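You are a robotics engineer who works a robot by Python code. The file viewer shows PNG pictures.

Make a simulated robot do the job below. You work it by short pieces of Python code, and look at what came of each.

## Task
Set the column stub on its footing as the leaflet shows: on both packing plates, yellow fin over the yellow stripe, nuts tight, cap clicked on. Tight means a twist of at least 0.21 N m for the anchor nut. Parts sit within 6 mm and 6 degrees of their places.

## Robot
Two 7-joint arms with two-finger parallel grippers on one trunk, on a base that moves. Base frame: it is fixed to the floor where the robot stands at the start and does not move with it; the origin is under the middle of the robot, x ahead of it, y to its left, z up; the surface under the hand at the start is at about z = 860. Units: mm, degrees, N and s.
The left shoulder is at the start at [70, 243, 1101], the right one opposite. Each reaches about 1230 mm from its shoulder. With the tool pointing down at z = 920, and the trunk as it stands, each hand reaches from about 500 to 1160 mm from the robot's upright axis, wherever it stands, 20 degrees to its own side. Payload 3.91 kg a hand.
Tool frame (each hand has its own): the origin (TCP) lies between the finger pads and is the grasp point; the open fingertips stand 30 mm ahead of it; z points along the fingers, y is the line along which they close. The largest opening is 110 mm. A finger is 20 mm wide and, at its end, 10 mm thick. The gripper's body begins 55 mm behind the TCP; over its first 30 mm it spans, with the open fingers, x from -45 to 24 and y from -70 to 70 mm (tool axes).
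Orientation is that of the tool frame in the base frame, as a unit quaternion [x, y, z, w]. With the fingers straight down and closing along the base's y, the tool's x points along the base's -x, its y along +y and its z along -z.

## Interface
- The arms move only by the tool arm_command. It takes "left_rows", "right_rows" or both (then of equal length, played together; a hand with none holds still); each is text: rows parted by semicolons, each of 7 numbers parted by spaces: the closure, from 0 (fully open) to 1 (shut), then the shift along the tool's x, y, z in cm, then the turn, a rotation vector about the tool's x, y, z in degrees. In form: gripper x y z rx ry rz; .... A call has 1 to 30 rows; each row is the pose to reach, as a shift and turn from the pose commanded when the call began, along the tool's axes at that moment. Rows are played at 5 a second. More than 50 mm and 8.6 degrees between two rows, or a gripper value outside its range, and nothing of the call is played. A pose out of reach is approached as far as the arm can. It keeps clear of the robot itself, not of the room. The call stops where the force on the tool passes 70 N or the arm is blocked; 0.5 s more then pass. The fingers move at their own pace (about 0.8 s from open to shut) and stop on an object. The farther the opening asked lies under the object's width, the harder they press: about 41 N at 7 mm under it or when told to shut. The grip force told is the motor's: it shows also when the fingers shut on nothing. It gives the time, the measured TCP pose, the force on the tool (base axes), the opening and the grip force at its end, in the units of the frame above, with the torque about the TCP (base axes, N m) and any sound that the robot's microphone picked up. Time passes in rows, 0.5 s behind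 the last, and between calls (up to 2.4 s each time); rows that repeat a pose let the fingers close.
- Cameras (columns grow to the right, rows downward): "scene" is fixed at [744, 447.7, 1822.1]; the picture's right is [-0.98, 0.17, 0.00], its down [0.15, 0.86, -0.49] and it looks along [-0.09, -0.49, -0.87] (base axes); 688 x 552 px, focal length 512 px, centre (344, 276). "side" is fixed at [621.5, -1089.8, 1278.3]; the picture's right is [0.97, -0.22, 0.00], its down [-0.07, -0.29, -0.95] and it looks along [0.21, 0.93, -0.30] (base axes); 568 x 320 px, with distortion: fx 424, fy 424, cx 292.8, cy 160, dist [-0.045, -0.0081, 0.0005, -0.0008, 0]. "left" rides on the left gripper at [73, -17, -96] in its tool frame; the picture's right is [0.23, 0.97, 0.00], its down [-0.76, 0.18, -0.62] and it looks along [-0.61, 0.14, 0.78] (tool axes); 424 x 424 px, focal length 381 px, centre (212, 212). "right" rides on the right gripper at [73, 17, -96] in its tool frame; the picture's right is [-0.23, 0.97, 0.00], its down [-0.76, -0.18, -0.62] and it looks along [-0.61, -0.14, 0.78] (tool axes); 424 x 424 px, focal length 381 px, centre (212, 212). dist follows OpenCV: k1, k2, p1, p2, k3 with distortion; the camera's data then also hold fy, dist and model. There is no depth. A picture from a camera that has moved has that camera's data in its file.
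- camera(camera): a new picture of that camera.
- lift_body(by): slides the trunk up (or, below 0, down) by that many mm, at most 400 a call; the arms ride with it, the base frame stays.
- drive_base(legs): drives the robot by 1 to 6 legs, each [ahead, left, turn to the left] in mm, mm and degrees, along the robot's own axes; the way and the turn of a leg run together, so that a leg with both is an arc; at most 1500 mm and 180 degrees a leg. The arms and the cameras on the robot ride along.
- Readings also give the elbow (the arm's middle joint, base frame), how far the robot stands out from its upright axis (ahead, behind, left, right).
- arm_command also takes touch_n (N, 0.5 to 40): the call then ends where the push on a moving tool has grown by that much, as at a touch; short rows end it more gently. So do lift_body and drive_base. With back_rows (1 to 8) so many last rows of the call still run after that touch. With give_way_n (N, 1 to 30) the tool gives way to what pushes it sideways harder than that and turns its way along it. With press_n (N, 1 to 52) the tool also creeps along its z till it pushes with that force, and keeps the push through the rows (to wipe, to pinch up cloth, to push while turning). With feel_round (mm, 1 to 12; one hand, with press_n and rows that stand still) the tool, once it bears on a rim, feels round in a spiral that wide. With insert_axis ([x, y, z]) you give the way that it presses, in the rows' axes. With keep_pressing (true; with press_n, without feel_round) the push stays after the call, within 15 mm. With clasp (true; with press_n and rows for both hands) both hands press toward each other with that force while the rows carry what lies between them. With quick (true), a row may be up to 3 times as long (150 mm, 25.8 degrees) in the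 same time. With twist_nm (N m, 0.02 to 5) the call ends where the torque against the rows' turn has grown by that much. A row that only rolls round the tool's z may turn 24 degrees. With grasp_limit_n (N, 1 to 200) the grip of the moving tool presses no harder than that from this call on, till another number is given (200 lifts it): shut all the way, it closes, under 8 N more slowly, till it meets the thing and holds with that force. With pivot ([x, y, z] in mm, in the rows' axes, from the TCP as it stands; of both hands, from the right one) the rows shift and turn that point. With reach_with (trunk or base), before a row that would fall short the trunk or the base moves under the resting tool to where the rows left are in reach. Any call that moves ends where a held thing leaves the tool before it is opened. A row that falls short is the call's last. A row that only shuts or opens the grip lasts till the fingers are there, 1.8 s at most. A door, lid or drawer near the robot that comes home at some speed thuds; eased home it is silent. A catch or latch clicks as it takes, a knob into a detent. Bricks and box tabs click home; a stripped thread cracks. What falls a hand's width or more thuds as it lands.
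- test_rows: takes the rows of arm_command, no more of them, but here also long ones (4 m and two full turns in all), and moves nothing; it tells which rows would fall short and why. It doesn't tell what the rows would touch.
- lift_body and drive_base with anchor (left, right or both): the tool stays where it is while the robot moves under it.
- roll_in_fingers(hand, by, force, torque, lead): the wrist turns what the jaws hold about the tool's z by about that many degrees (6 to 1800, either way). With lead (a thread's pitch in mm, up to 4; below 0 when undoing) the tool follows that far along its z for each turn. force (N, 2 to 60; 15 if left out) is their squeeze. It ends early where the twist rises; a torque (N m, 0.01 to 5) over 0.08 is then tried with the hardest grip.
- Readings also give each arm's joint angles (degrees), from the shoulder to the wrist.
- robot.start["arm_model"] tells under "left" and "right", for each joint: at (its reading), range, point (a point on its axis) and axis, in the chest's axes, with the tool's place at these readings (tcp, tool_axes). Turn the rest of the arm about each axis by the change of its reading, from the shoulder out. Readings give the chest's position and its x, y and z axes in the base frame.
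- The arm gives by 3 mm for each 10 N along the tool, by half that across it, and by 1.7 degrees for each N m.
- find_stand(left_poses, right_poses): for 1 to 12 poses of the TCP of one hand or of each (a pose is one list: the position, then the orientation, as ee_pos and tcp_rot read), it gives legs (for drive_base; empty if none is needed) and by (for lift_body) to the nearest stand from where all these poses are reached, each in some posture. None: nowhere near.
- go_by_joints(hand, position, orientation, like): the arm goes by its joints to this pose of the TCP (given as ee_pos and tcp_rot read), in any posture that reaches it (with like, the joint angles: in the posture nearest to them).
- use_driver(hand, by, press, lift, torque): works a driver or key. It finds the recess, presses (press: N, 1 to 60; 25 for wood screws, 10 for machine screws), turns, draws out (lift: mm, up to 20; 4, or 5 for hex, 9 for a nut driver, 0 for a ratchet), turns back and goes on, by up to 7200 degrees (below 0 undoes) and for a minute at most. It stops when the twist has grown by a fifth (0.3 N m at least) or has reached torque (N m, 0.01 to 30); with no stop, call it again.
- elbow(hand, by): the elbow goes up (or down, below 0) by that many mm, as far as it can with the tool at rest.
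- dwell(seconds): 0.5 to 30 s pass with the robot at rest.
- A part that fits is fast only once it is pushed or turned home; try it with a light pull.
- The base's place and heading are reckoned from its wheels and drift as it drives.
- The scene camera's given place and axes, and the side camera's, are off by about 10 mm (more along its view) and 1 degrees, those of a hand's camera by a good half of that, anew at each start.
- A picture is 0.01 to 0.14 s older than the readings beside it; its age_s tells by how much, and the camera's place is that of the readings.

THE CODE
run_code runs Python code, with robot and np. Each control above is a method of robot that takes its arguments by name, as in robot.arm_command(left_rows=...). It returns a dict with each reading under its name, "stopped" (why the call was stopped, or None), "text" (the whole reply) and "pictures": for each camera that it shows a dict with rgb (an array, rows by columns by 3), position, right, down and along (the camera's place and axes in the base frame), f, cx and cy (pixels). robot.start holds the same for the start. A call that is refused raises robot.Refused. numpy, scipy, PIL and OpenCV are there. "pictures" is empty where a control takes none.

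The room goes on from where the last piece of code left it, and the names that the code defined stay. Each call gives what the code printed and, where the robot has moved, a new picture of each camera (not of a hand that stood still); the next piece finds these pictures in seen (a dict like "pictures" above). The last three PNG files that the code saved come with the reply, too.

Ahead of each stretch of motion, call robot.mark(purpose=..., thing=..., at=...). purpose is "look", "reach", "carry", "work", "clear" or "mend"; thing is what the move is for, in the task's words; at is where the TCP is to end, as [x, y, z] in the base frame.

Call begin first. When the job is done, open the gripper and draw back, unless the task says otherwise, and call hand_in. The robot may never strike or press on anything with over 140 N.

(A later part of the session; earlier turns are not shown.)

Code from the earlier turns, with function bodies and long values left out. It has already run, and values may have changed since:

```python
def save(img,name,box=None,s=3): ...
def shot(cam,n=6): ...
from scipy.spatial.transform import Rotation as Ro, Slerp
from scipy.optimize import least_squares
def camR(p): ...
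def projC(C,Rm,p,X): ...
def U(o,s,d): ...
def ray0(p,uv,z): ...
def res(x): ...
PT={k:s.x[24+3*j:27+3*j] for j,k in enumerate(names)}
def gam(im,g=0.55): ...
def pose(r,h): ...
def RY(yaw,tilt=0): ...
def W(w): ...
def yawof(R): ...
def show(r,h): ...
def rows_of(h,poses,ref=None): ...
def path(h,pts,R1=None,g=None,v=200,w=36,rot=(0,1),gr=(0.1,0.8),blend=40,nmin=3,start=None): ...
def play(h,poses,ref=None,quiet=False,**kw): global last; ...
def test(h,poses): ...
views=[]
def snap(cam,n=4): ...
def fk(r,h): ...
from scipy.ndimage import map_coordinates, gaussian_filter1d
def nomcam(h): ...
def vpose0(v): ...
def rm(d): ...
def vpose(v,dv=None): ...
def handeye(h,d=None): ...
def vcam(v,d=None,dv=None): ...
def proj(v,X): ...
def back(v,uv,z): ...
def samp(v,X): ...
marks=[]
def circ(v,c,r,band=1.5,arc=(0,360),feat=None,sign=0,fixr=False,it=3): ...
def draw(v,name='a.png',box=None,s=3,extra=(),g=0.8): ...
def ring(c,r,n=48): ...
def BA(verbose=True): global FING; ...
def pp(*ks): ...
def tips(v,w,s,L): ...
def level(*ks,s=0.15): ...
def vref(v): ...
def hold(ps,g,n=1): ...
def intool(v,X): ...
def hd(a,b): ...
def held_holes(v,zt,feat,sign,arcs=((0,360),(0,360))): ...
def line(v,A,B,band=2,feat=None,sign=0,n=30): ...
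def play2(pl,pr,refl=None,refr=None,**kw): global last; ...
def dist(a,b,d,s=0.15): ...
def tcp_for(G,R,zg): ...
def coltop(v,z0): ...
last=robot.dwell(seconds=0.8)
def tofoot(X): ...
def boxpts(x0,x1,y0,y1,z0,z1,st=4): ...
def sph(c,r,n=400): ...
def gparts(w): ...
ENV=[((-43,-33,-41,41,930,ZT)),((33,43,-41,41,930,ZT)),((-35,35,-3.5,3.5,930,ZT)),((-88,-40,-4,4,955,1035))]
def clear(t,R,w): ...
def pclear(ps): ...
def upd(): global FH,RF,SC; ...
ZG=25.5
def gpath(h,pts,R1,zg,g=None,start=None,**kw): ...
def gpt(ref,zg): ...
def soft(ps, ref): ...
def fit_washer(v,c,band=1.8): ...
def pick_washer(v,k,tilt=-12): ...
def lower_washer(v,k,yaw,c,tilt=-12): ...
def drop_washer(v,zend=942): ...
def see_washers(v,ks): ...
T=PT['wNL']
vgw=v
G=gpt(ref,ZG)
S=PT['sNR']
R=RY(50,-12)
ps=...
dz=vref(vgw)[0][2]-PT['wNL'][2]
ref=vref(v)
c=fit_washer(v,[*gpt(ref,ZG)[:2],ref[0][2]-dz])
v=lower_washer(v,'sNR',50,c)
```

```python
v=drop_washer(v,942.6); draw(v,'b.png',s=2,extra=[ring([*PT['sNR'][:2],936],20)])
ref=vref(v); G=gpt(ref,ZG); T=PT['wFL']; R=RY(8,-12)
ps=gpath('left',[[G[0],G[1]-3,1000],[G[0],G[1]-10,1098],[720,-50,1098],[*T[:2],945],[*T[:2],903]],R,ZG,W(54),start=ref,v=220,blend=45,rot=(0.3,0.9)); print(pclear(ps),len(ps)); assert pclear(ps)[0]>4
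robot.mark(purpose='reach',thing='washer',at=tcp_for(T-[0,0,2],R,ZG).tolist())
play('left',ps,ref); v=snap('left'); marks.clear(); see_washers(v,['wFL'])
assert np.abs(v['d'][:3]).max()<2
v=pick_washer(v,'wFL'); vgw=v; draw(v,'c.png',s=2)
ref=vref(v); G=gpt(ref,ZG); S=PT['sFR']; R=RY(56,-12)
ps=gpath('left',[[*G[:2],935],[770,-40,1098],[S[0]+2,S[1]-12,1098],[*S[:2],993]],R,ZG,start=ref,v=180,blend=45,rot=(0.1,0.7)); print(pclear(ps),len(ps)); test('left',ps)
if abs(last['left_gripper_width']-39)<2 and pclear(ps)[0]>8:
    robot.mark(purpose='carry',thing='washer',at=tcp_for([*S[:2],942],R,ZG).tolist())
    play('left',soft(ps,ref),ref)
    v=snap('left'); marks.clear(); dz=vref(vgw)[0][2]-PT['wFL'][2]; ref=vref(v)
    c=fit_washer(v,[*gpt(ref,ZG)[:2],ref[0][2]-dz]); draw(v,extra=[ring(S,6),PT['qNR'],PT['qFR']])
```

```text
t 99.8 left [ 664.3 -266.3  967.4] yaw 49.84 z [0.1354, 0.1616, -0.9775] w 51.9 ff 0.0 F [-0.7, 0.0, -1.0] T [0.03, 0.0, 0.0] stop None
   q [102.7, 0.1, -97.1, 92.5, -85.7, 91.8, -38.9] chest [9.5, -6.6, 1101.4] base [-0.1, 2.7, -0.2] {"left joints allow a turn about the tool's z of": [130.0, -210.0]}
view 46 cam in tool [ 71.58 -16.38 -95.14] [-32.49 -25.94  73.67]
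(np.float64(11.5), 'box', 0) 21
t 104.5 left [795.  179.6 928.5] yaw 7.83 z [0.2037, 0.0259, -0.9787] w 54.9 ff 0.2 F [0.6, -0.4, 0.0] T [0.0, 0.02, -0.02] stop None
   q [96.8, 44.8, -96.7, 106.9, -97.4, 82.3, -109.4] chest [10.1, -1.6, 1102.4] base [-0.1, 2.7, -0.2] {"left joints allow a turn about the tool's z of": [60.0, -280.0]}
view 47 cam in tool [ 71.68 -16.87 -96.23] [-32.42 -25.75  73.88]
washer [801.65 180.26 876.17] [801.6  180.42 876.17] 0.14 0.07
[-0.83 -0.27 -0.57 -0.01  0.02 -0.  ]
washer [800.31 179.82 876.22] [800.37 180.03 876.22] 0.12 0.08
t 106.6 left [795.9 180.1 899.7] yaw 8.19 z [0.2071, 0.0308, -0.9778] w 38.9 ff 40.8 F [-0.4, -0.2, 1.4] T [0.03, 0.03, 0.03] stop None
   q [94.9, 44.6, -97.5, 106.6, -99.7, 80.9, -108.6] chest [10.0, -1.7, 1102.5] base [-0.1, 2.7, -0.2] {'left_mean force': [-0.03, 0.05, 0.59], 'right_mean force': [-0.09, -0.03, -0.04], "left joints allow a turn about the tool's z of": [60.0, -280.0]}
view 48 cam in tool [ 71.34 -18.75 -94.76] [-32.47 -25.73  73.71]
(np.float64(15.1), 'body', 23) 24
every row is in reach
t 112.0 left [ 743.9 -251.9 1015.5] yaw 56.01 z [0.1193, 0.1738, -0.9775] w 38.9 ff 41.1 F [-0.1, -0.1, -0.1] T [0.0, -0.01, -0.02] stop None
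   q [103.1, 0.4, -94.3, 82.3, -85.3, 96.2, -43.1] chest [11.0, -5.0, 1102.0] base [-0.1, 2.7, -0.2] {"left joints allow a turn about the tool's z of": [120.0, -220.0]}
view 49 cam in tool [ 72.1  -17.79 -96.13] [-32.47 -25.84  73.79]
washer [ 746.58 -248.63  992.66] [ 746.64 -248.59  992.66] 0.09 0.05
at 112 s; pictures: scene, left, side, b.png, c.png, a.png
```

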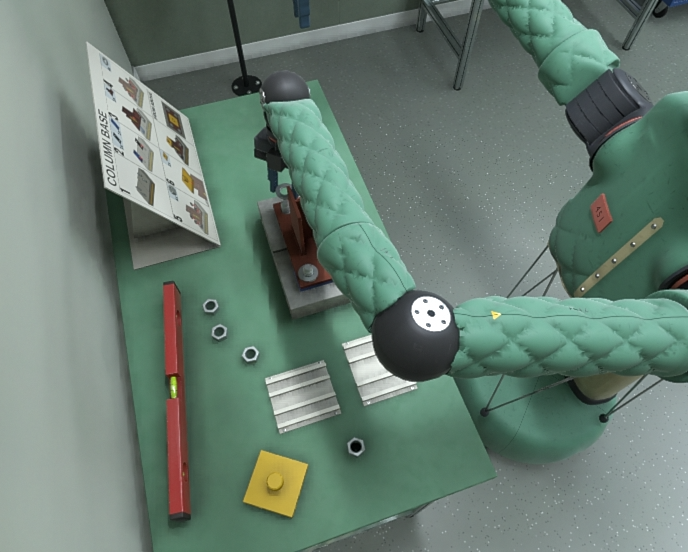

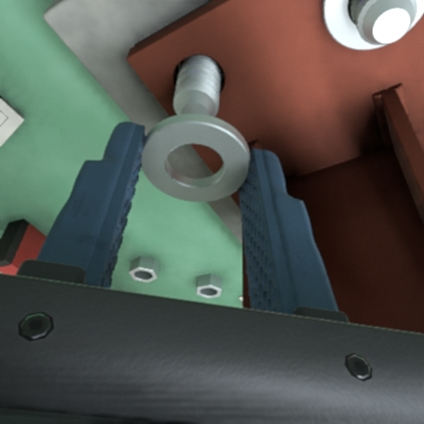

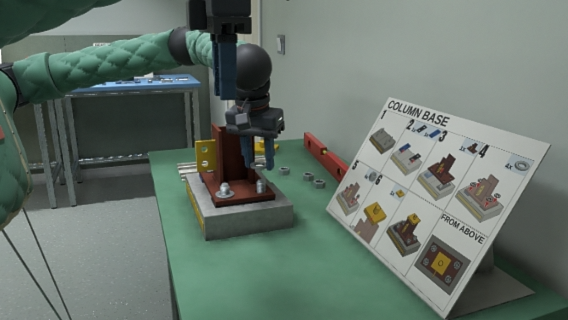

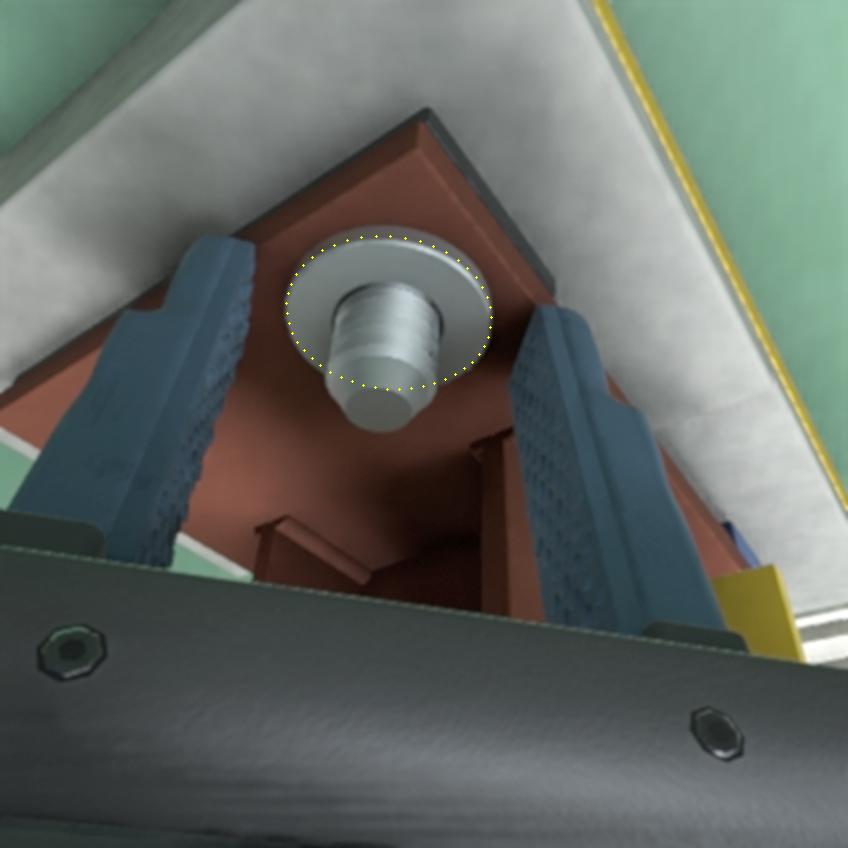

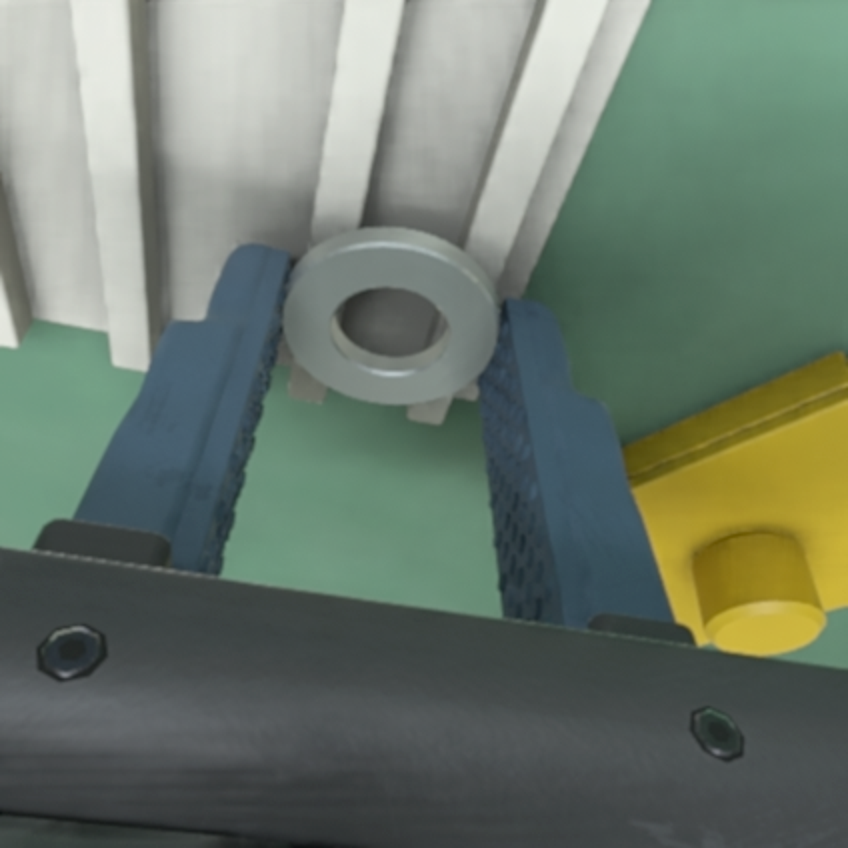

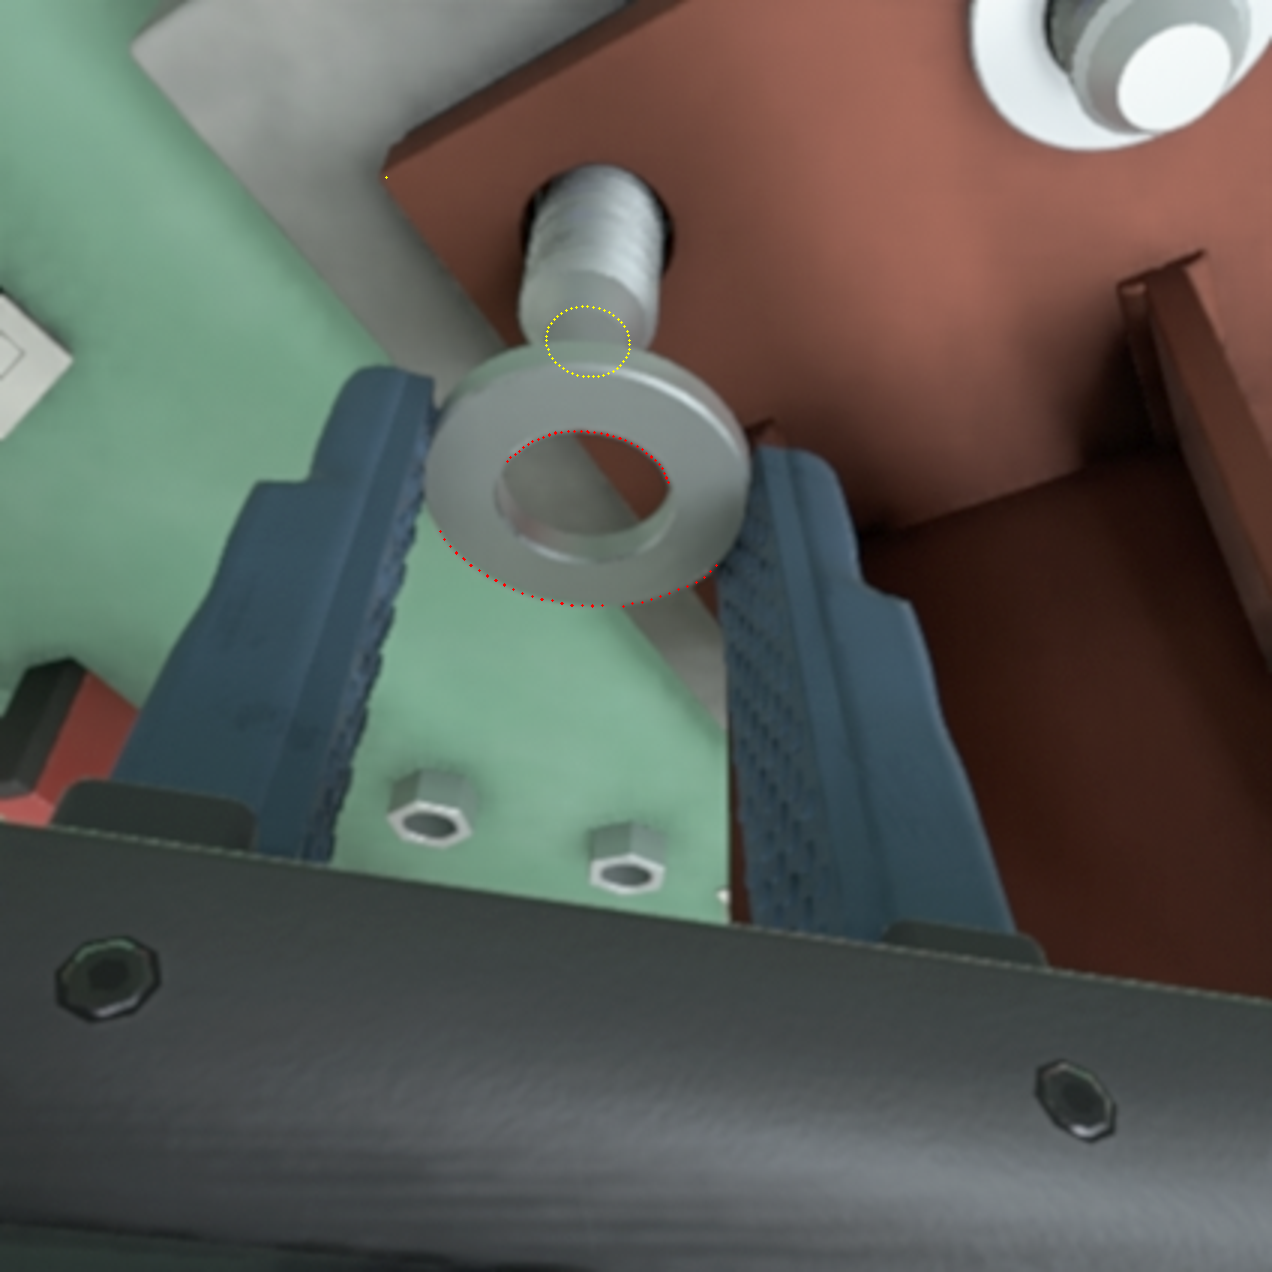

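```python
v['obs']=U((0,0),3,dict(qFR=(383,173),fFR=(131,50),n1=(430,825),n2=(627,875)))
c,rr,e,n=circ(v,PT['sNR'],6,feat=[1,1,1],sign=-1); print(c,rr); v['obs']['sNR']=(*proj(v,c)[0],0.4)
BA(False); upd(); print(v['d']); ref=vref(v)
c=fit_washer(v,[*gpt(ref,ZG)[:2],ref[0][2]-dz])
v=lower_washer(v,'sFR',56,c); draw(v,s=2,extra=[ring(PT['sFR'],6)]); pp('n1','n2','n3','n4')
```

```text
[ 670.94 -259.26  958.71] 6.043167251628388
[-0.27 -0.15 -0.33 -0.31 -0.01 -0.86]
washer [ 746.44 -248.89  992.34] [ 746.43 -248.74  992.34] 0.09 0.06
(np.float64(7.7), 'box', 3)
t 114.8 left [ 747.2 -251.5  970.4] yaw 56.95 z [0.116, 0.1783, -0.9771] w 38.9 ff 41.8 F [0.8, 0.2, -1.0] T [0.02, -0.02, 0.0] stop None
   q [100.6, 0.3, -96.2, 82.5, -87.2, 94.1, -41.8] chest [11.0, -5.0, 1102.0] base [-0.1, 2.7, -0.2] {"left joints allow a turn about the tool's z of": [120.0, -210.0]}
view 50 cam in tool [ 71.57 -17.05 -95.3 ] [-32.45 -25.78  73.78]
n1 [928.86 -70.83 879.75] +- [1.69 0.68 1.22]
n2 [917.34  15.1  879.76] +- [2.66 4.7  1.23]
n3 [861.55  49.21 879.72] +- [0.93 1.16 1.23]
n4 [690.58 258.58 879.71] +- [0.77 0.63 1.22]
at 115 s; pictures: scene, left, side, a.png
```

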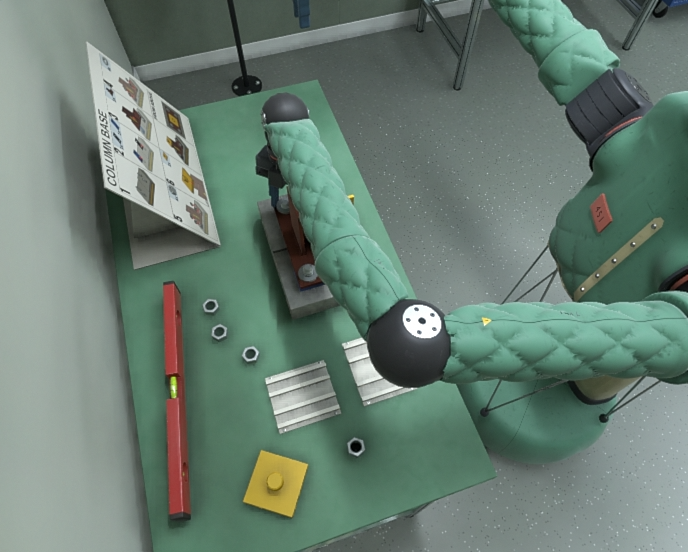

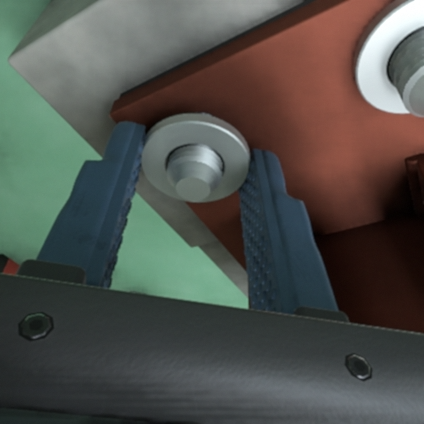

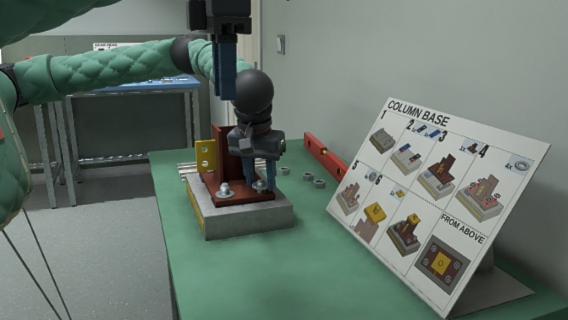

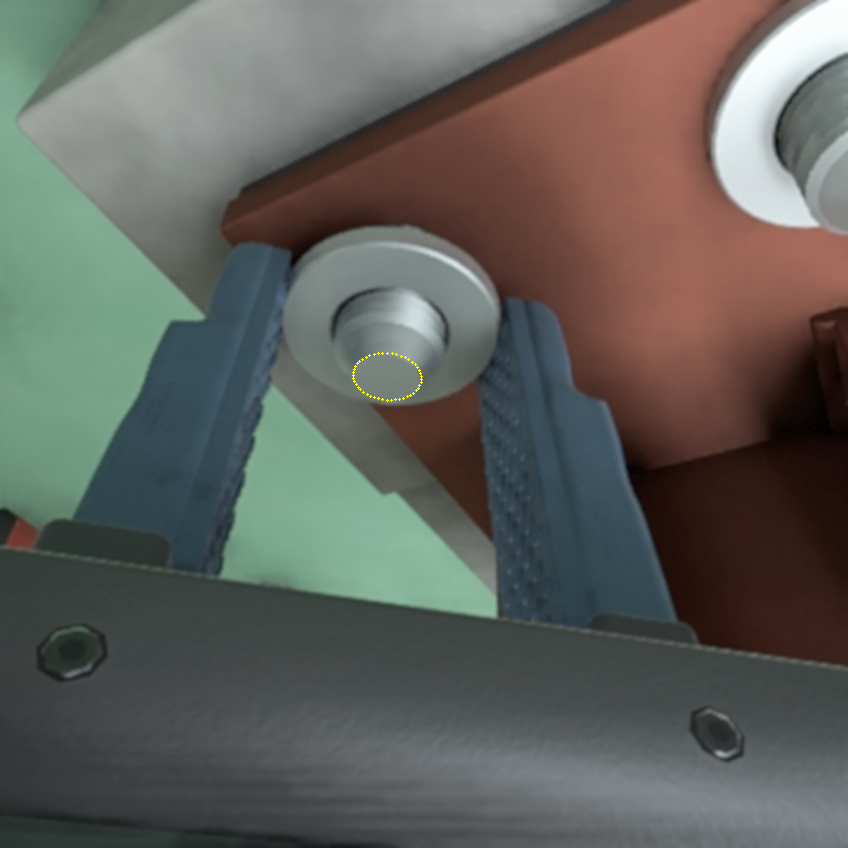

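```python
w_=views[49]; o1=w_['obs'].pop('n1'); o2=w_['obs'].pop('n2'); BA(); upd()
print({k:proj(w_,PT[k])[0]*3 for k in ['n1','n2','n3']},np.array(o1)*3,np.array(o2)*3, back(w_,[o1,o2],876)); pp('n1','n2','n3','n4')
v=drop_washer(v,942.3); draw(v,'b.png',s=2,extra=[ring([*PT['sFR'][:2],936],20)])
def topview(v,c,half=25,s=8,yaw=0):
    g=(np.arange(2*half*s)+.5)/s-half; U_,V_=np.meshgrid(g,g); Rz=Ro.from_euler('z',yaw,degrees=True).as_matrix()
    X=np.array(c)+np.stack([U_,-V_,0*U_],-1)@Rz.T
    return np.nan_to_num(samp(v,X)).astype(np.uint8)
sc=snap('scene',8)
save(np.vstack([np.hstack([topview(w,PT[k],s=6) for k in ['n1','n2','n3','n4']]) for w in (views[0],sc)]),'a.png',None,1)
```

```text
cost 92.3 dof 322 fing [ 9.53  1.08 29.88] bad [((6, 'kcFR'), np.float64(-2.9)), ((9, 'wFR'), np.float64(-3.6))]
scene [ 6.37 -5.68  7.82 -0.09  0.2  -0.42] [2.98 2.05 2.29 0.14 0.17 0.06]
side [-2.56 -9.6   5.58 -0.8  -0.67 -0.09] [1.44 1.67 1.98 0.09 0.13 0.07]
left [ 2.16  5.16 -1.38 -0.38  0.08 -0.16] [0.28 0.24 0.51 0.08 0.09 0.06]
right [-3.35  6.55  6.38 -0.11  0.48  0.28] [0.37 0.32 0.48 0.1  0.12 0.09]
{'n1': array([307.3 , 742.73]), 'n2': array([430.15, 824.49]), 'n3': array([625.43, 874.92])} [430. 825.] [627. 875.] [[920.44  -9.87 876.  ]
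 [862.27  48.65 876.  ]]
n1 [934.3  -72.58 876.17] +- [0.83 0.55 0.82]
n2 [920.02 -10.46 876.18] +- [0.94 1.13 0.83]
n3 [862.73  48.11 876.17] +- [0.92 1.08 0.83]
n4 [691.75 258.86 876.17] +- [0.66 0.61 0.83]
t 115.9 left [ 747.4 -251.4  965.6] yaw 56.95 z [0.116, 0.1783, -0.9771] w 52.6 ff 0.0 F [0.2, 0.5, 0.0] T [0.01, 0.02, 0.01] stop None
   q [100.4, 0.2, -96.4, 82.5, -87.3, 94.0, -41.7] chest [10.9, -4.9, 1102.0] base [-0.1, 2.7, -0.2] {"left joints allow a turn about the tool's z of": [120.0, -210.0]}
view 51 cam in tool [ 71.25 -17.66 -97.69] [-32.57 -25.66  73.83]
at 116 s; pictures: scene, left, side, b.png, a.png
```

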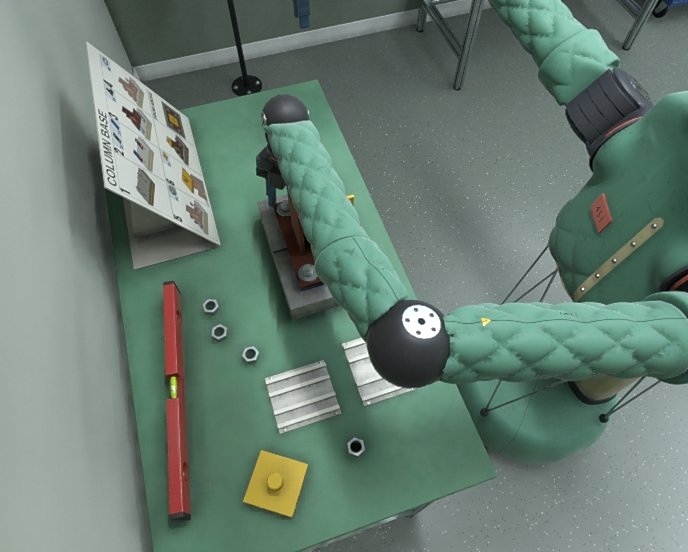

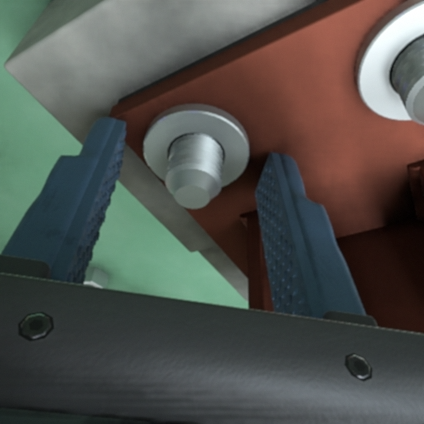

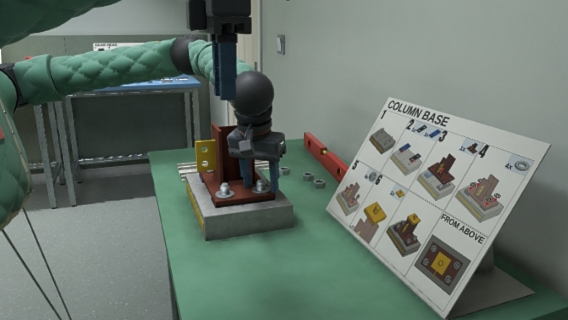

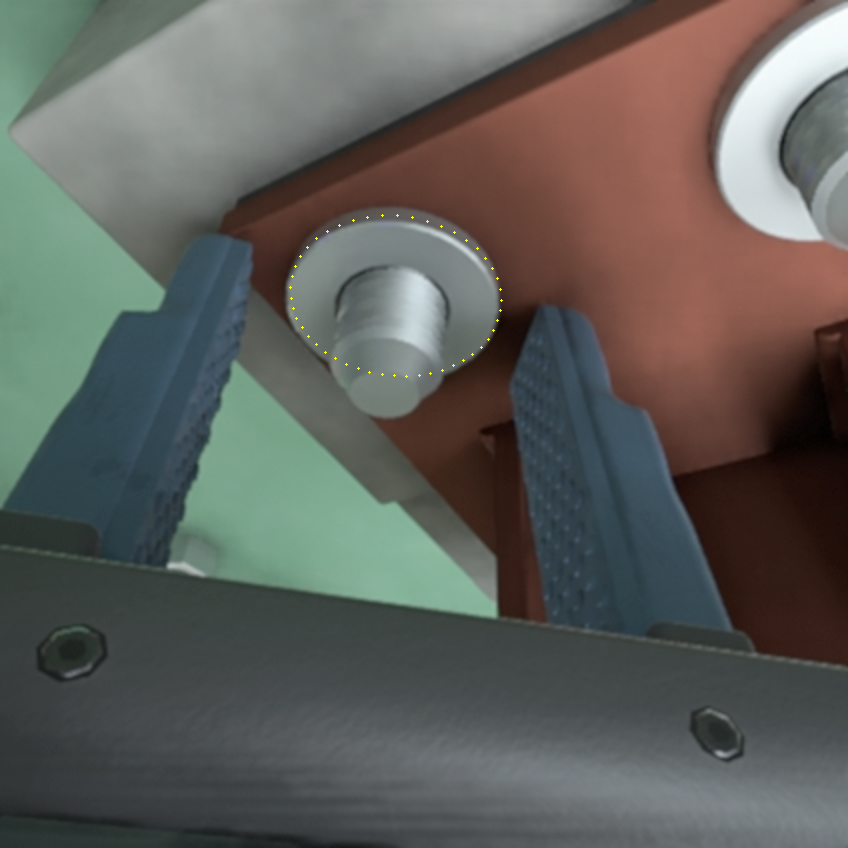

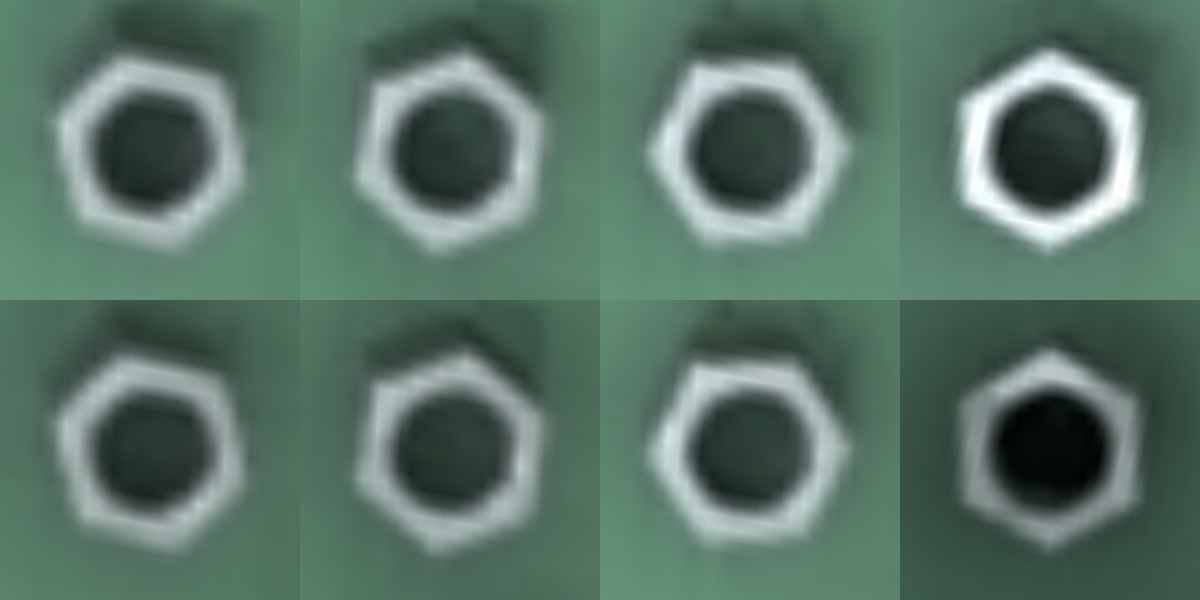

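```python
views[49]['obs'].update(n2=o1,n3=o2)
views[0]['obs'].update(U((70,30),5,dict(L1=(753,1075),L2=(171,790),L3=(82,57),L4=(592,442))))
views[1]['obs'].update(U((310,85),5,dict(L1=(78,624),L2=(395,59),L3=(1204,293),L4=(676,1172))))
for k,z in dict(L1=860,L2=1090,L3=1090,L4=860).items(): PT[k]=back(views[0],views[0]['obs'][k],z)[0]
BA(); upd(); pp('L1','L2','L3','L4','n1','n2','n3')
lv=back(views[0],[(163,283),(176,281),(168,519),(190,516)],912); print(lv,tofoot(lv),tofoot([PT[k] for k in ['L1','L2','L3','L4']]))
a,b=tofoot(PT['L1']),tofoot(PT['L2']); ENV=ENV[:4]
for i in range(8): ENV.append((a[0]+(b[0]-a[0])*i/8,b[0]+20,-500,a[1]+3,850,a[2]+(b[2]-a[2])*(i+1)/8))
q=tofoot(lv); ENV.append((q[:,0].min()-2,q[:,0].max(),q[:,1].min(),q[:,1].max(),850,920))
ENV.append((-95,95,-140,140,850,915))
ZN=27
for k,tl_ in [('sFR',-18),('sNR',-18),('sFR',-22),('sNR',-22),('sFL',22),('sNL',22),('sFL',26),('sNL',26)]:
    print(k,tl_,' '.join('%d:%.0f%s'%(y,*(lambda r:(r[0],r[1][:3]))(clear(tcp_for([*PT[k][:2],947],RY(y,tl_),ZN),RY(y,tl_),43))) for y in range(8,195,10)))
```

```text
cost 94.2 dof 330 fing [ 9.54  1.09 29.87] bad [((6, 'kcFR'), np.float64(-2.9)), ((9, 'wFR'), np.float64(-3.5))]
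scene [ 5.89 -4.74  6.52 -0.17  0.18 -0.41] [2.85 1.92 2.14 0.13 0.16 0.06]
side [-2.51 -9.74  5.23 -0.78 -0.67 -0.09] [1.38 1.4  1.68 0.08 0.13 0.07]
left [ 2.17  5.16 -1.41 -0.38  0.08 -0.15] [0.27 0.23 0.51 0.08 0.09 0.06]
right [-3.34  6.55  6.37 -0.11  0.48  0.28] [0.37 0.32 0.49 0.1  0.12 0.09]
L1 [ 905.57 -227.4   865.1 ] +- [1.02 1.27 1.29]
L2 [1056.45 -202.   1125.54] +- [1.06 1.6  1.36]
L3 [1113.97 -619.58 1126.24] +- [1.18 1.44 1.26]
L4 [ 965.08 -641.65  865.53] +- [1.11 1.28 1.36]
n1 [934.18 -72.54 876.28] +- [0.77 0.53 0.76]
n2 [920.07 -10.44 876.29] +- [0.73 0.85 0.77]
n3 [862.34  48.22 876.28] +- [0.71 0.9  0.77]
[[1020.17 -122.79  912.  ]
 [ 993.96 -122.8   912.  ]
 [1015.39  322.41  912.  ]
 [ 980.2   324.34  912.  ]] [[325.68   0.91 912.  ]
 [299.73   4.57 912.  ]
 [383.24 442.39 912.  ]
 [348.67 449.23 912.  ]] [[ 197.57  -86.64  865.1 ]
 [ 350.53  -82.6  1125.54]
 [ 349.05 -504.12 1126.24]
 [ 198.55 -505.14  865.53]]
sFR -18 8:-5bod 18:-0bod 28:-3bod 38:5bod 48:11bod 58:14bod 68:16bod 78:21box 88:23fin 98:23fin 108:23fin 118:22box 128:18box 138:16box 148:15fin 158:11fin 168:10fin 178:6fin 188:-1bod
sNR -18 8:-2bod 18:6fin 28:10fin 38:11fin 48:15fin 58:16box 68:18box 78:22box 88:23fin 98:23fin 108:23fin 118:21box 128:16bod 138:14bod 148:11bod 158:5bod 168:-3bod 178:-0bod 188:-5bod
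sFR -22 8:0bod 18:-5bod 28:-3bod 38:5bod 48:11bod 58:14bod 68:18bod 78:23fin 88:23fin 98:23fin 108:23fin 118:23fin 128:23fin 138:20fin 148:15fin 158:11fin 168:10fin 178:7fin 188:4bod
sNR -22 8:4bod 18:7fin 28:10fin 38:11fin 48:15fin 58:20fin 68:23fin 78:23fin 88:23fin 98:23fin 108:23fin 118:23fin 128:18bod 138:14bod 148:11bod 158:5bod 168:-3bod 178:-5bod 188:0bod
sFL 22 8:4bod 18:7fin 28:10fin 38:11fin 48:15fin 58:18cam 68:18cam 78:18cam 88:19cam 98:21cam 108:23fin 118:23fin 128:18bod 138:14bod 148:11bod 158:5bod 168:-3bod 178:-5bod 188:0bod
sNL 22 8:0bod 18:-5bod 28:-3bod 38:5bod 48:11bod 58:14bod 68:18bod 78:18cam 88:19cam 98:20cam 108:22cam 118:23fin 128:23fin 138:20fin 148:15fin 158:11fin 168:10fin 178:7fin 188:4bod
sFL 26 8:6fin 18:8fin 28:10fin 38:10fin 48:15fin 58:20fin 68:22fin 78:22fin 88:22fin 98:22fin 108:22fin 118:22fin 128:21bod 138:14bod 148:11bod 158:5bod 168:-3bod 178:-5bod 188:-4bod
sNL 26 8:-4bod 18:-5bod 28:-3bod 38:5bod 48:11bod 58:14bod 68:21bod 78:22fin 88:22fin 98:22fin 108:22fin 118:22fin 128:22fin 138:20fin 148:15fin 158:10fin 168:10fin 178:8fin 188:6fin
at 116 s; pictures: none, as the robot has not moved
```

```python
ref=vref(v); G=gpt(ref,ZN); T=PT['n1']; R=RY(45,-18)
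ps=gpath('left',[[*G[:2],985],[850,-215,990],[*T[:2],950],[*T[:2],903]],R,ZN,W(48),start=ref,v=190,blend=40,rot=(0.3,0.9)); print(pclear(ps),pclear(ps[8:]),len(ps),clear(tcp_for([*T[:2],871],R,ZN),R,46)); test('left',ps); assert pclear(ps)[0]>5
robot.mark(purpose='reach',thing='anchor nut',at=tcp_for(T-[0,0,5],R,ZN).tolist())
play('left',ps,ref); v=snap('left'); marks.clear()
def hexpts(c,a,af=30,n=8):
    V=np.array([[np.cos(t),np.sin(t),0] for t in np.radians(a+60*np.arange(7))])*af/3**.5
    return np.array(c)+np.vstack([V[i]+(V[i+1]-V[i])*u for i in range(6) for u in np.arange(n)/n])
draw(v,extra=[hexpts(T,45),hexpts(T-[0,0,16],45),ring(T,10.5)])
```

```text
(np.float64(3.2), 'body', 3) (np.float64(20.0), 'fing', 2) 13 (np.float64(20.6), 'fing')
every row is in reach
Traceback (most recent call last):
  File "code46", line 3, in <module>
    ps=gpath('left',[[*G[:2],985],[850,-215,990],[*T[:2],950],[*T[:2],903]],R,ZN,W(48),start=ref,v=190,blend=40,rot=(0.3,0.9)); print(pclear(ps),pclear(ps[8:]),len(ps),clear(tcp_for([*T[:2],871],R,ZN),R,46)); test('left',ps); assert pclear(ps)[0]>5
                                                                                                                                                                                                                                         ^^^^^^^^^^^^^^^
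AssertionError
at 116 s; pictures: scene, side
```

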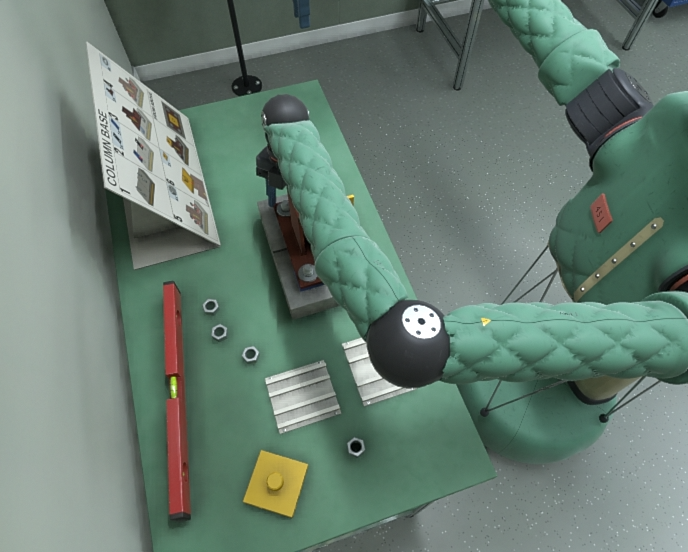

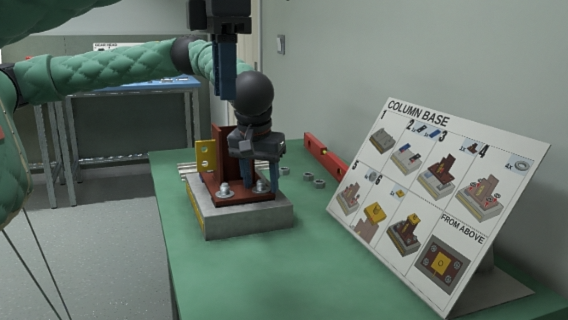

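```python
def pclear(ps):
    r=[]
    for i,(p,R,g) in enumerate(ps):
        r.append((*clear(p,R,110*(1-g) if g<0.95 else 30),i))
        if i:
            p0,Ra,_=ps[i-1]; n=int(np.linalg.norm(p-p0)/15)
            for u in (np.arange(n)+1)/(n+1): r.append((*clear(p0+(p-p0)*u,Ro.from_rotvec((R*Ra.inv()).as_rotvec()*u)*Ra,110*(1-g) if g<0.95 else 30),i))
    return min(r)
ps=gpath('left',[[G[0],G[1]-4,988],[850,-245,1000],[T[0]-10,T[1]-20,960],[*T[:2],903]],R,ZN,W(48),start=ref,v=190,blend=40,rot=(0.3,0.9)); print(pclear(ps),pclear(ps[2:]),len(ps)); assert pclear(ps)[0]>5
robot.mark(purpose='reach',thing='anchor nut',at=tcp_for(T-[0,0,5],R,ZN).tolist())
play('left',ps,ref); v=snap('left'); marks.clear()
def hexpts(c,a,af=30,n=8):
    V=np.array([[np.cos(t),np.sin(t),0] for t in np.radians(a+60*np.arange(7))])*af/3**.5
    return np.array(c)+np.vstack([V[i]+(V[i+1]-V[i])*u for i in range(6) for u in np.arange(n)/n])
draw(v,extra=[hexpts(T,45),hexpts(T-[0,0,16],45),ring(T,10.5)])
```

```text
(np.float64(8.3), 'box', 0) (np.float64(11.2), 'body', 1) 13
t 119.0 left [928.9 -79.9 927. ] yaw 44.99 z [0.2174, 0.2183, -0.9514] w 49.6 ff 0.1 F [0.1, 0.6, 0.4] T [0.0, 0.01, 0.01] stop None
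   q [98.6, 9.9, -102.1, 72.6, -96.1, 87.3, -72.5] chest [10.2, -4.9, 1100.8] base [-0.1, 2.7, -0.2] {"left joints allow a turn about the tool's z of": [90.0, -250.0]}
view 53 cam in tool [ 72.95 -16.45 -96.27] [-32.43 -25.89  73.91]
at 119 s; pictures: scene, left, side, a.png
```

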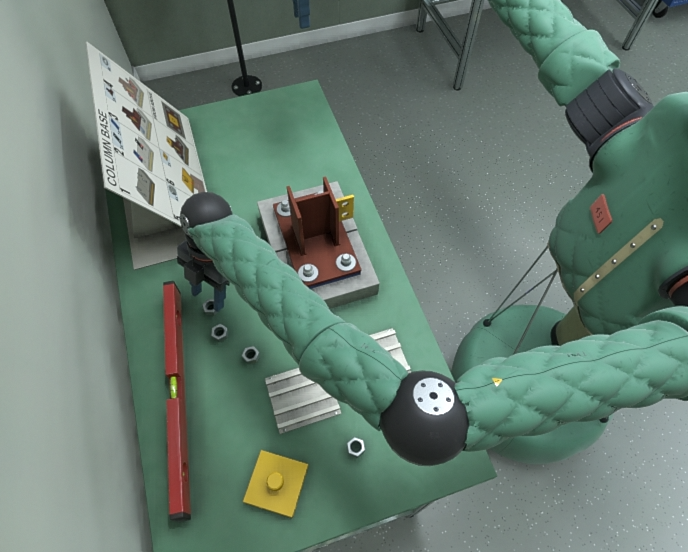

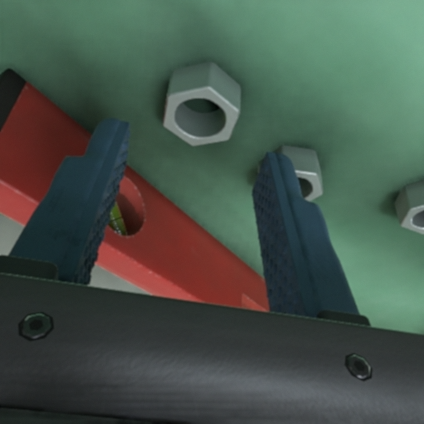

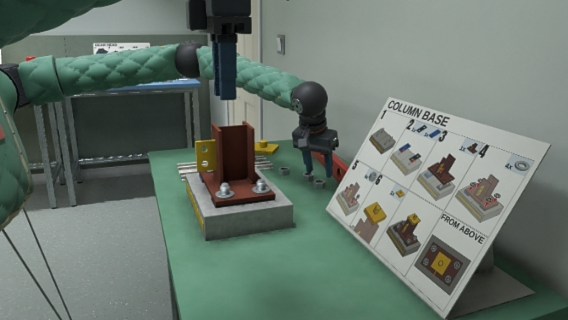

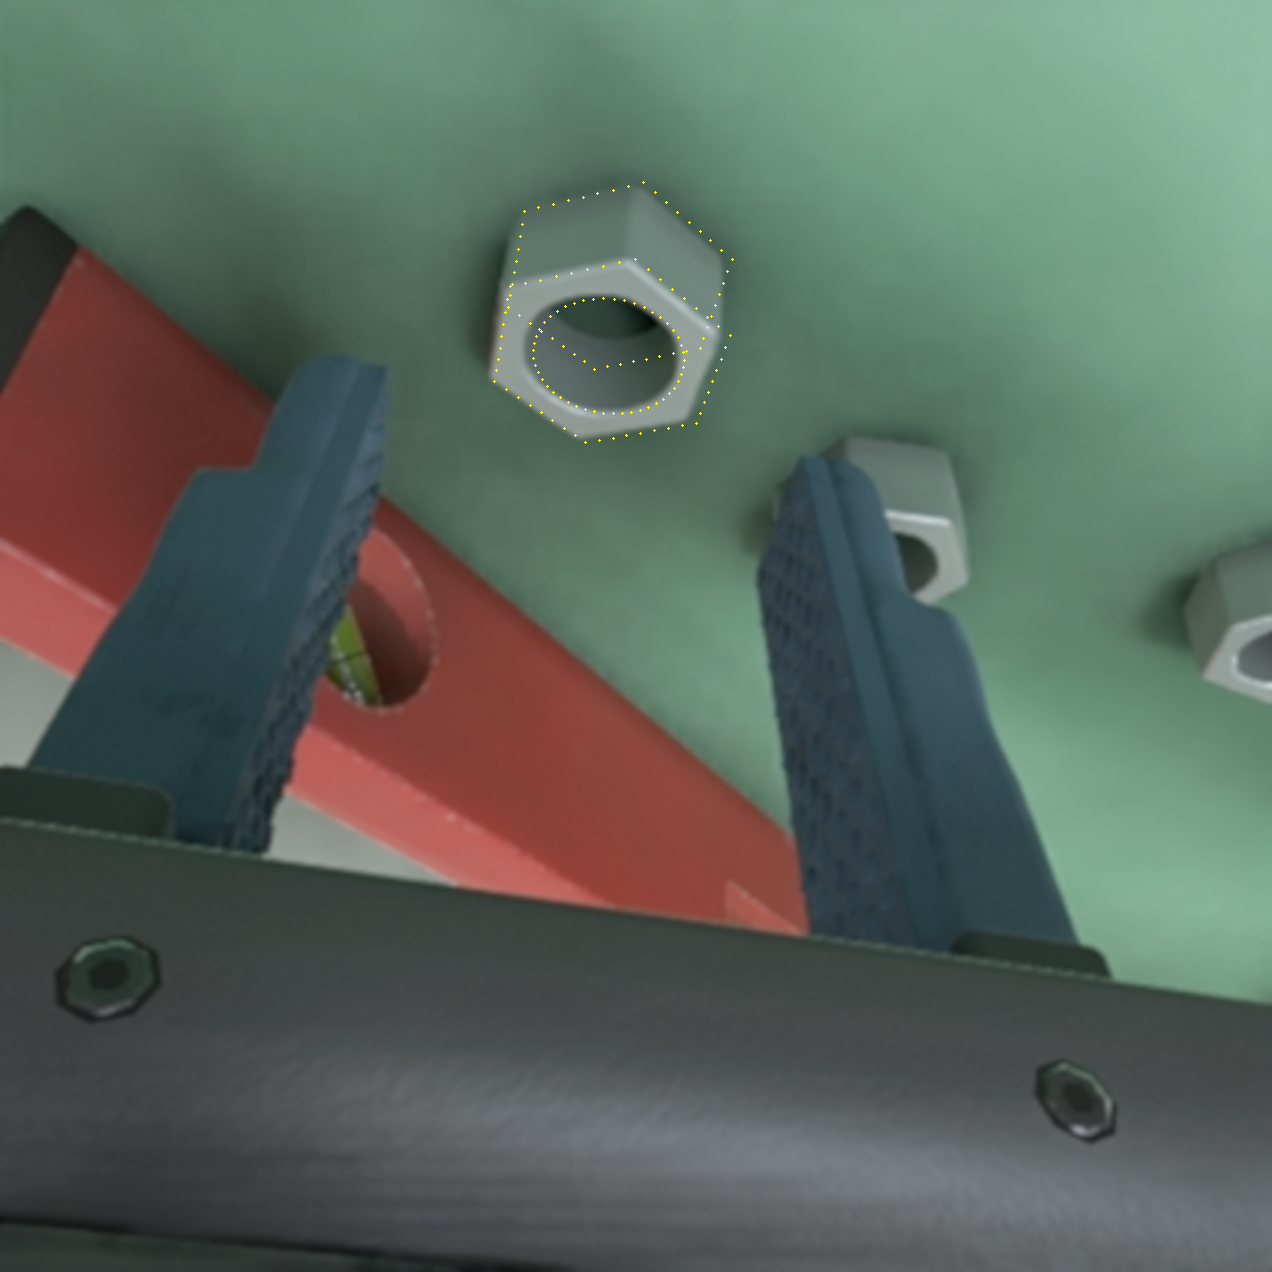

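```python
def fit_nut(v,c,a,band=2.0,bore=True,freez=False,fixxy=False):
    x=np.array([*c,a],float)
    def model(x):
        P=[];N=[]
        for i in range(6):
            t=np.radians(x[3]+30+60*i); n=np.array([np.cos(t),np.sin(t),0]); d=np.array([-n[1],n[0],0])
            for u in np.linspace(-6.5,6.5,9): P.append(x[:3]+n*14.9+d*u); N.append(n)
        if bore:
            for t in np.radians(np.arange(0,360,8)): n=np.array([np.cos(t),np.sin(t),0]); P.append(x[:3]+n*10.6); N.append(n)
        return np.array(P),np.array(N)
    for b in (band,band*0.6,0.9):
        P,N=model(x); s=np.linspace(-b,b,41); I=samp(v,P[:,None]+N[:,None]*s[None,:,None])
        g=np.nan_to_num(np.linalg.norm(gaussian_filter1d(I,2.5,axis=1,order=1,mode='nearest'),axis=2)); j=g.argmax(1); ok=(j>1)&(j<39)&(g.max(1)>0.3*np.median(g.max(1)))
        uv=proj(v,(P+N*s[j][:,None])[ok]); x0=x.copy()
        def f(y):
            Pm,Nm=model(y); return np.r_[((back(v,uv,y[2])-Pm[ok])*Nm[ok]).sum(1)]
        fr=[2,3] if fixxy else [0,1,2,3] if freez else [0,1,3]
        def ff(z):
            y=x0.copy(); y[fr]=z; return f(y)
        r=least_squares(ff,x0[fr],loss='cauchy',f_scale=0.2); x[fr]=r.x
    marks.append((id(v),uv)); print('nut',x,'res %.2f n %d'%(np.median(abs(r.fun)),ok.sum())); return x
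def pick_nut(v,k,yaw,tilt):
    x=fit_nut(v,PT[k],yaw,2.5); v['obs'][k]=(*proj(v,x[:3])[0],0.3); BA(False); upd(); print(v['d']); assert np.abs(v['d'][:3]).max()<2
    x=fit_nut(v,PT[k],x[3]); assert abs(x[3]-yaw)<6
    ref=vref(v); R=RY(x[3],tilt); G=x[:3]-[0,0,5]
    robot.mark(purpose='reach',thing='anchor nut',at=tcp_for(G,R,ZN).tolist())
    ps=gpath('left',[G],R,ZN,W(42),start=ref,v=70,gr=(0,0.6))
    play('left',hold(hold(ps,W(37)),1.0),ref); return snap('left')
v=pick_nut(v,'n1',45,-18); vgn=v; ref=vref(v); x=fit_nut(v,PT['n1'],45); NT=intool(v,x[:3]); print(NT); fit_nut(v,x[:3],x[3],freez=True); draw(v,'b.png',s=2)
G=gpt(ref,ZN); S=PT['sFR']; R=RY(170,-18)
ps=gpath('left',[[*G[:2],930],[860,-150,1005],[815,-262,1010],[S[0]+8,S[1]-3,1010],[*S[:2],1000]],R,ZN,start=ref,v=150,w=41,blend=40,rot=(0.12,1)); print(pclear(ps),len(ps)); test('left',ps)
```

```text
nut [934.81 -73.52 876.28  44.48] res 0.17 n 99
[-0.22  0.26  0.06  0.01  0.01  0.  ]
nut [934.83 -72.9  875.9   44.38] res 0.13 n 99
t 120.8 left [928.2 -76.7 899.6] yaw 44.23 z [0.224, 0.2147, -0.9507] w 29.0 ff 40.9 F [-0.7, 0.9, -0.9] T [-0.02, 0.01, 0.01] stop None
   q [97.2, 10.1, -103.0, 73.0, -97.6, 85.7, -72.2] chest [10.2, -4.9, 1100.8] base [-0.1, 2.7, -0.2] {'left_mean force': [0.33, -0.12, -0.16], 'right_mean force': [0.1, 0.03, -0.28], "left joints allow a turn about the tool's z of": [90.0, -250.0]}
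view 54 cam in tool [ 72.35 -17.83 -95.51] [-32.61 -25.81  73.65]
nut [934.91 -70.58 875.9   43.66] res 0.13 n 99
[-0.98  0.09 25.22]
nut [934.6  -70.98 876.31  43.62] res 0.09 n 99
(np.float64(13.8), 'fing', 20) 21
every row is in reach
at 121 s; pictures: scene, left, side, b.png
```

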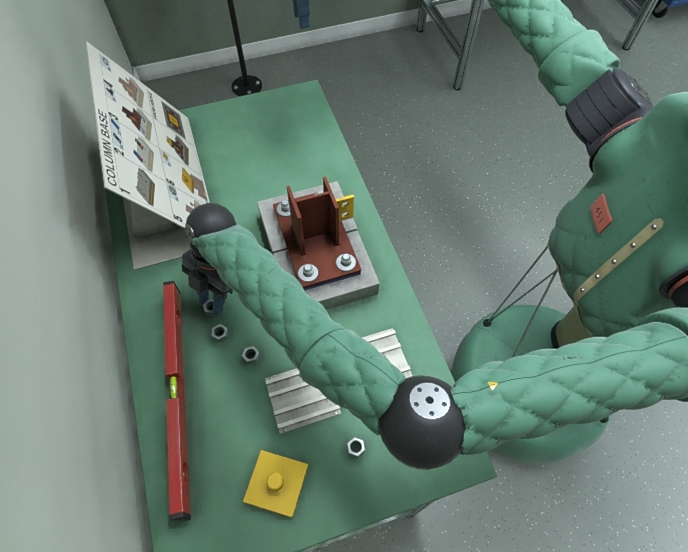

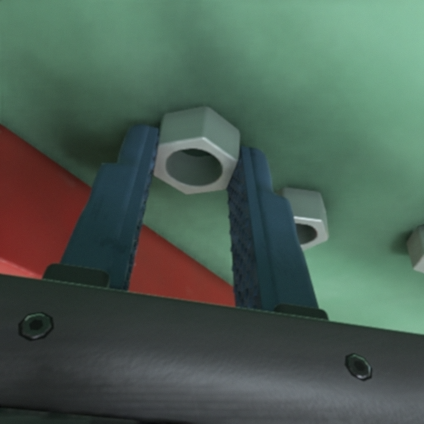

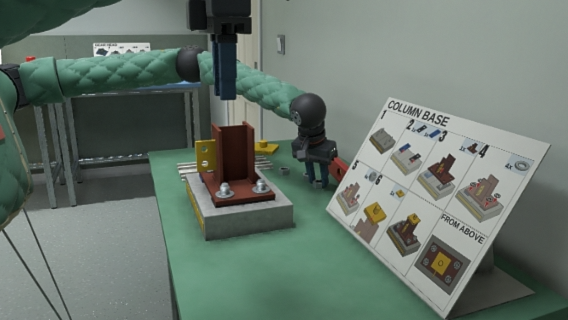

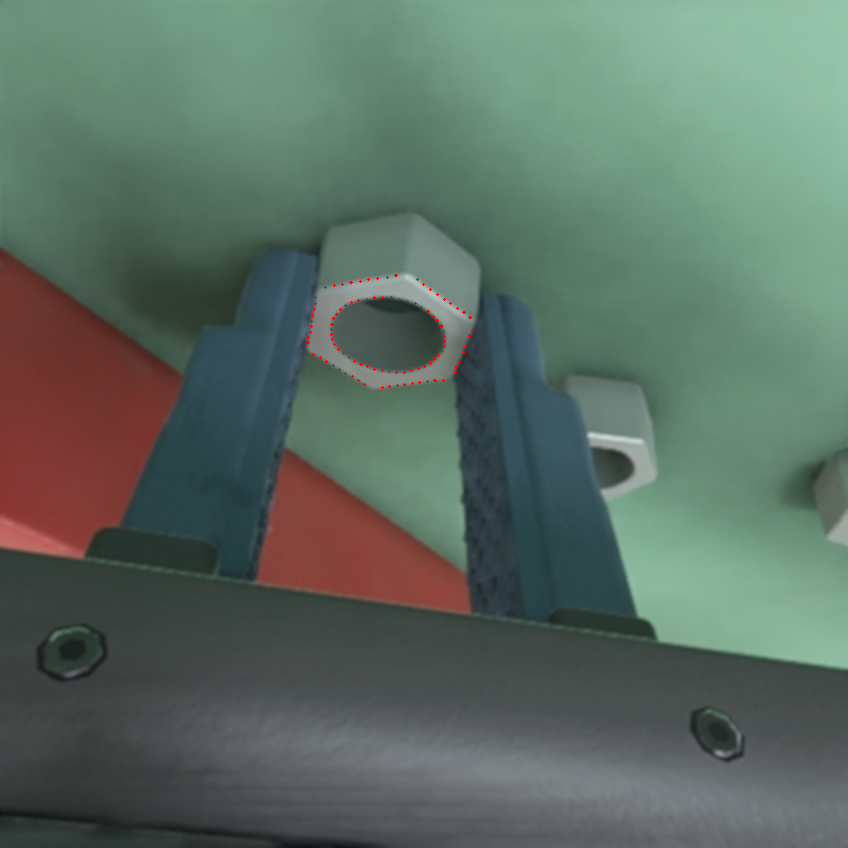

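```python
robot.mark(purpose='carry',thing='anchor nut',at=tcp_for([*S[:2],965],R,ZN).tolist())
play('left',soft(ps,ref),ref); print(last['left_elbow'])
v=snap('left'); marks.clear(); ref=vref(v); x=fit_nut(v,gpt(ref,NT),170); print(intool(v,x[:3])); fit_nut(v,x[:3],x[3],freez=True)
draw(v,extra=[ring(S,6),PT['qNR'],PT['qFR'],ring(PT['sNR'],6),hexpts(x[:3]-[0,0,16],x[3])])
sd=snap('side'); draw(sd,'b.png',(200,100,330,220),8)
```

```text
t 125.6 left [ 757.  -252.5 1022.4] yaw 169.96 z [-0.3101, 0.0588, -0.9489] w 29.0 ff 41.1 F [0.0, 0.2, -0.7] T [0.03, -0.01, -0.01] stop None
   q [103.6, -0.7, -97.5, 70.1, -59.3, 96.6, 60.1] chest [11.0, -6.1, 1101.0] base [-0.1, 2.7, -0.2] {"left joints allow a turn about the tool's z of": [230.0, -140.0]}
[593.3, 201.5, 1224.5]
view 55 cam in tool [ 73.27 -17.83 -97.43] [-32.34 -25.59  73.72]
nut [ 748.75 -250.37  999.21  169.82] res 0.26 n 98
[-1.24 -0.16 25.3 ]
nut [ 747.33 -250.46  998.1   169.72] res 0.20 n 98
at 126 s; pictures: scene, left, side, a.png, b.png
```

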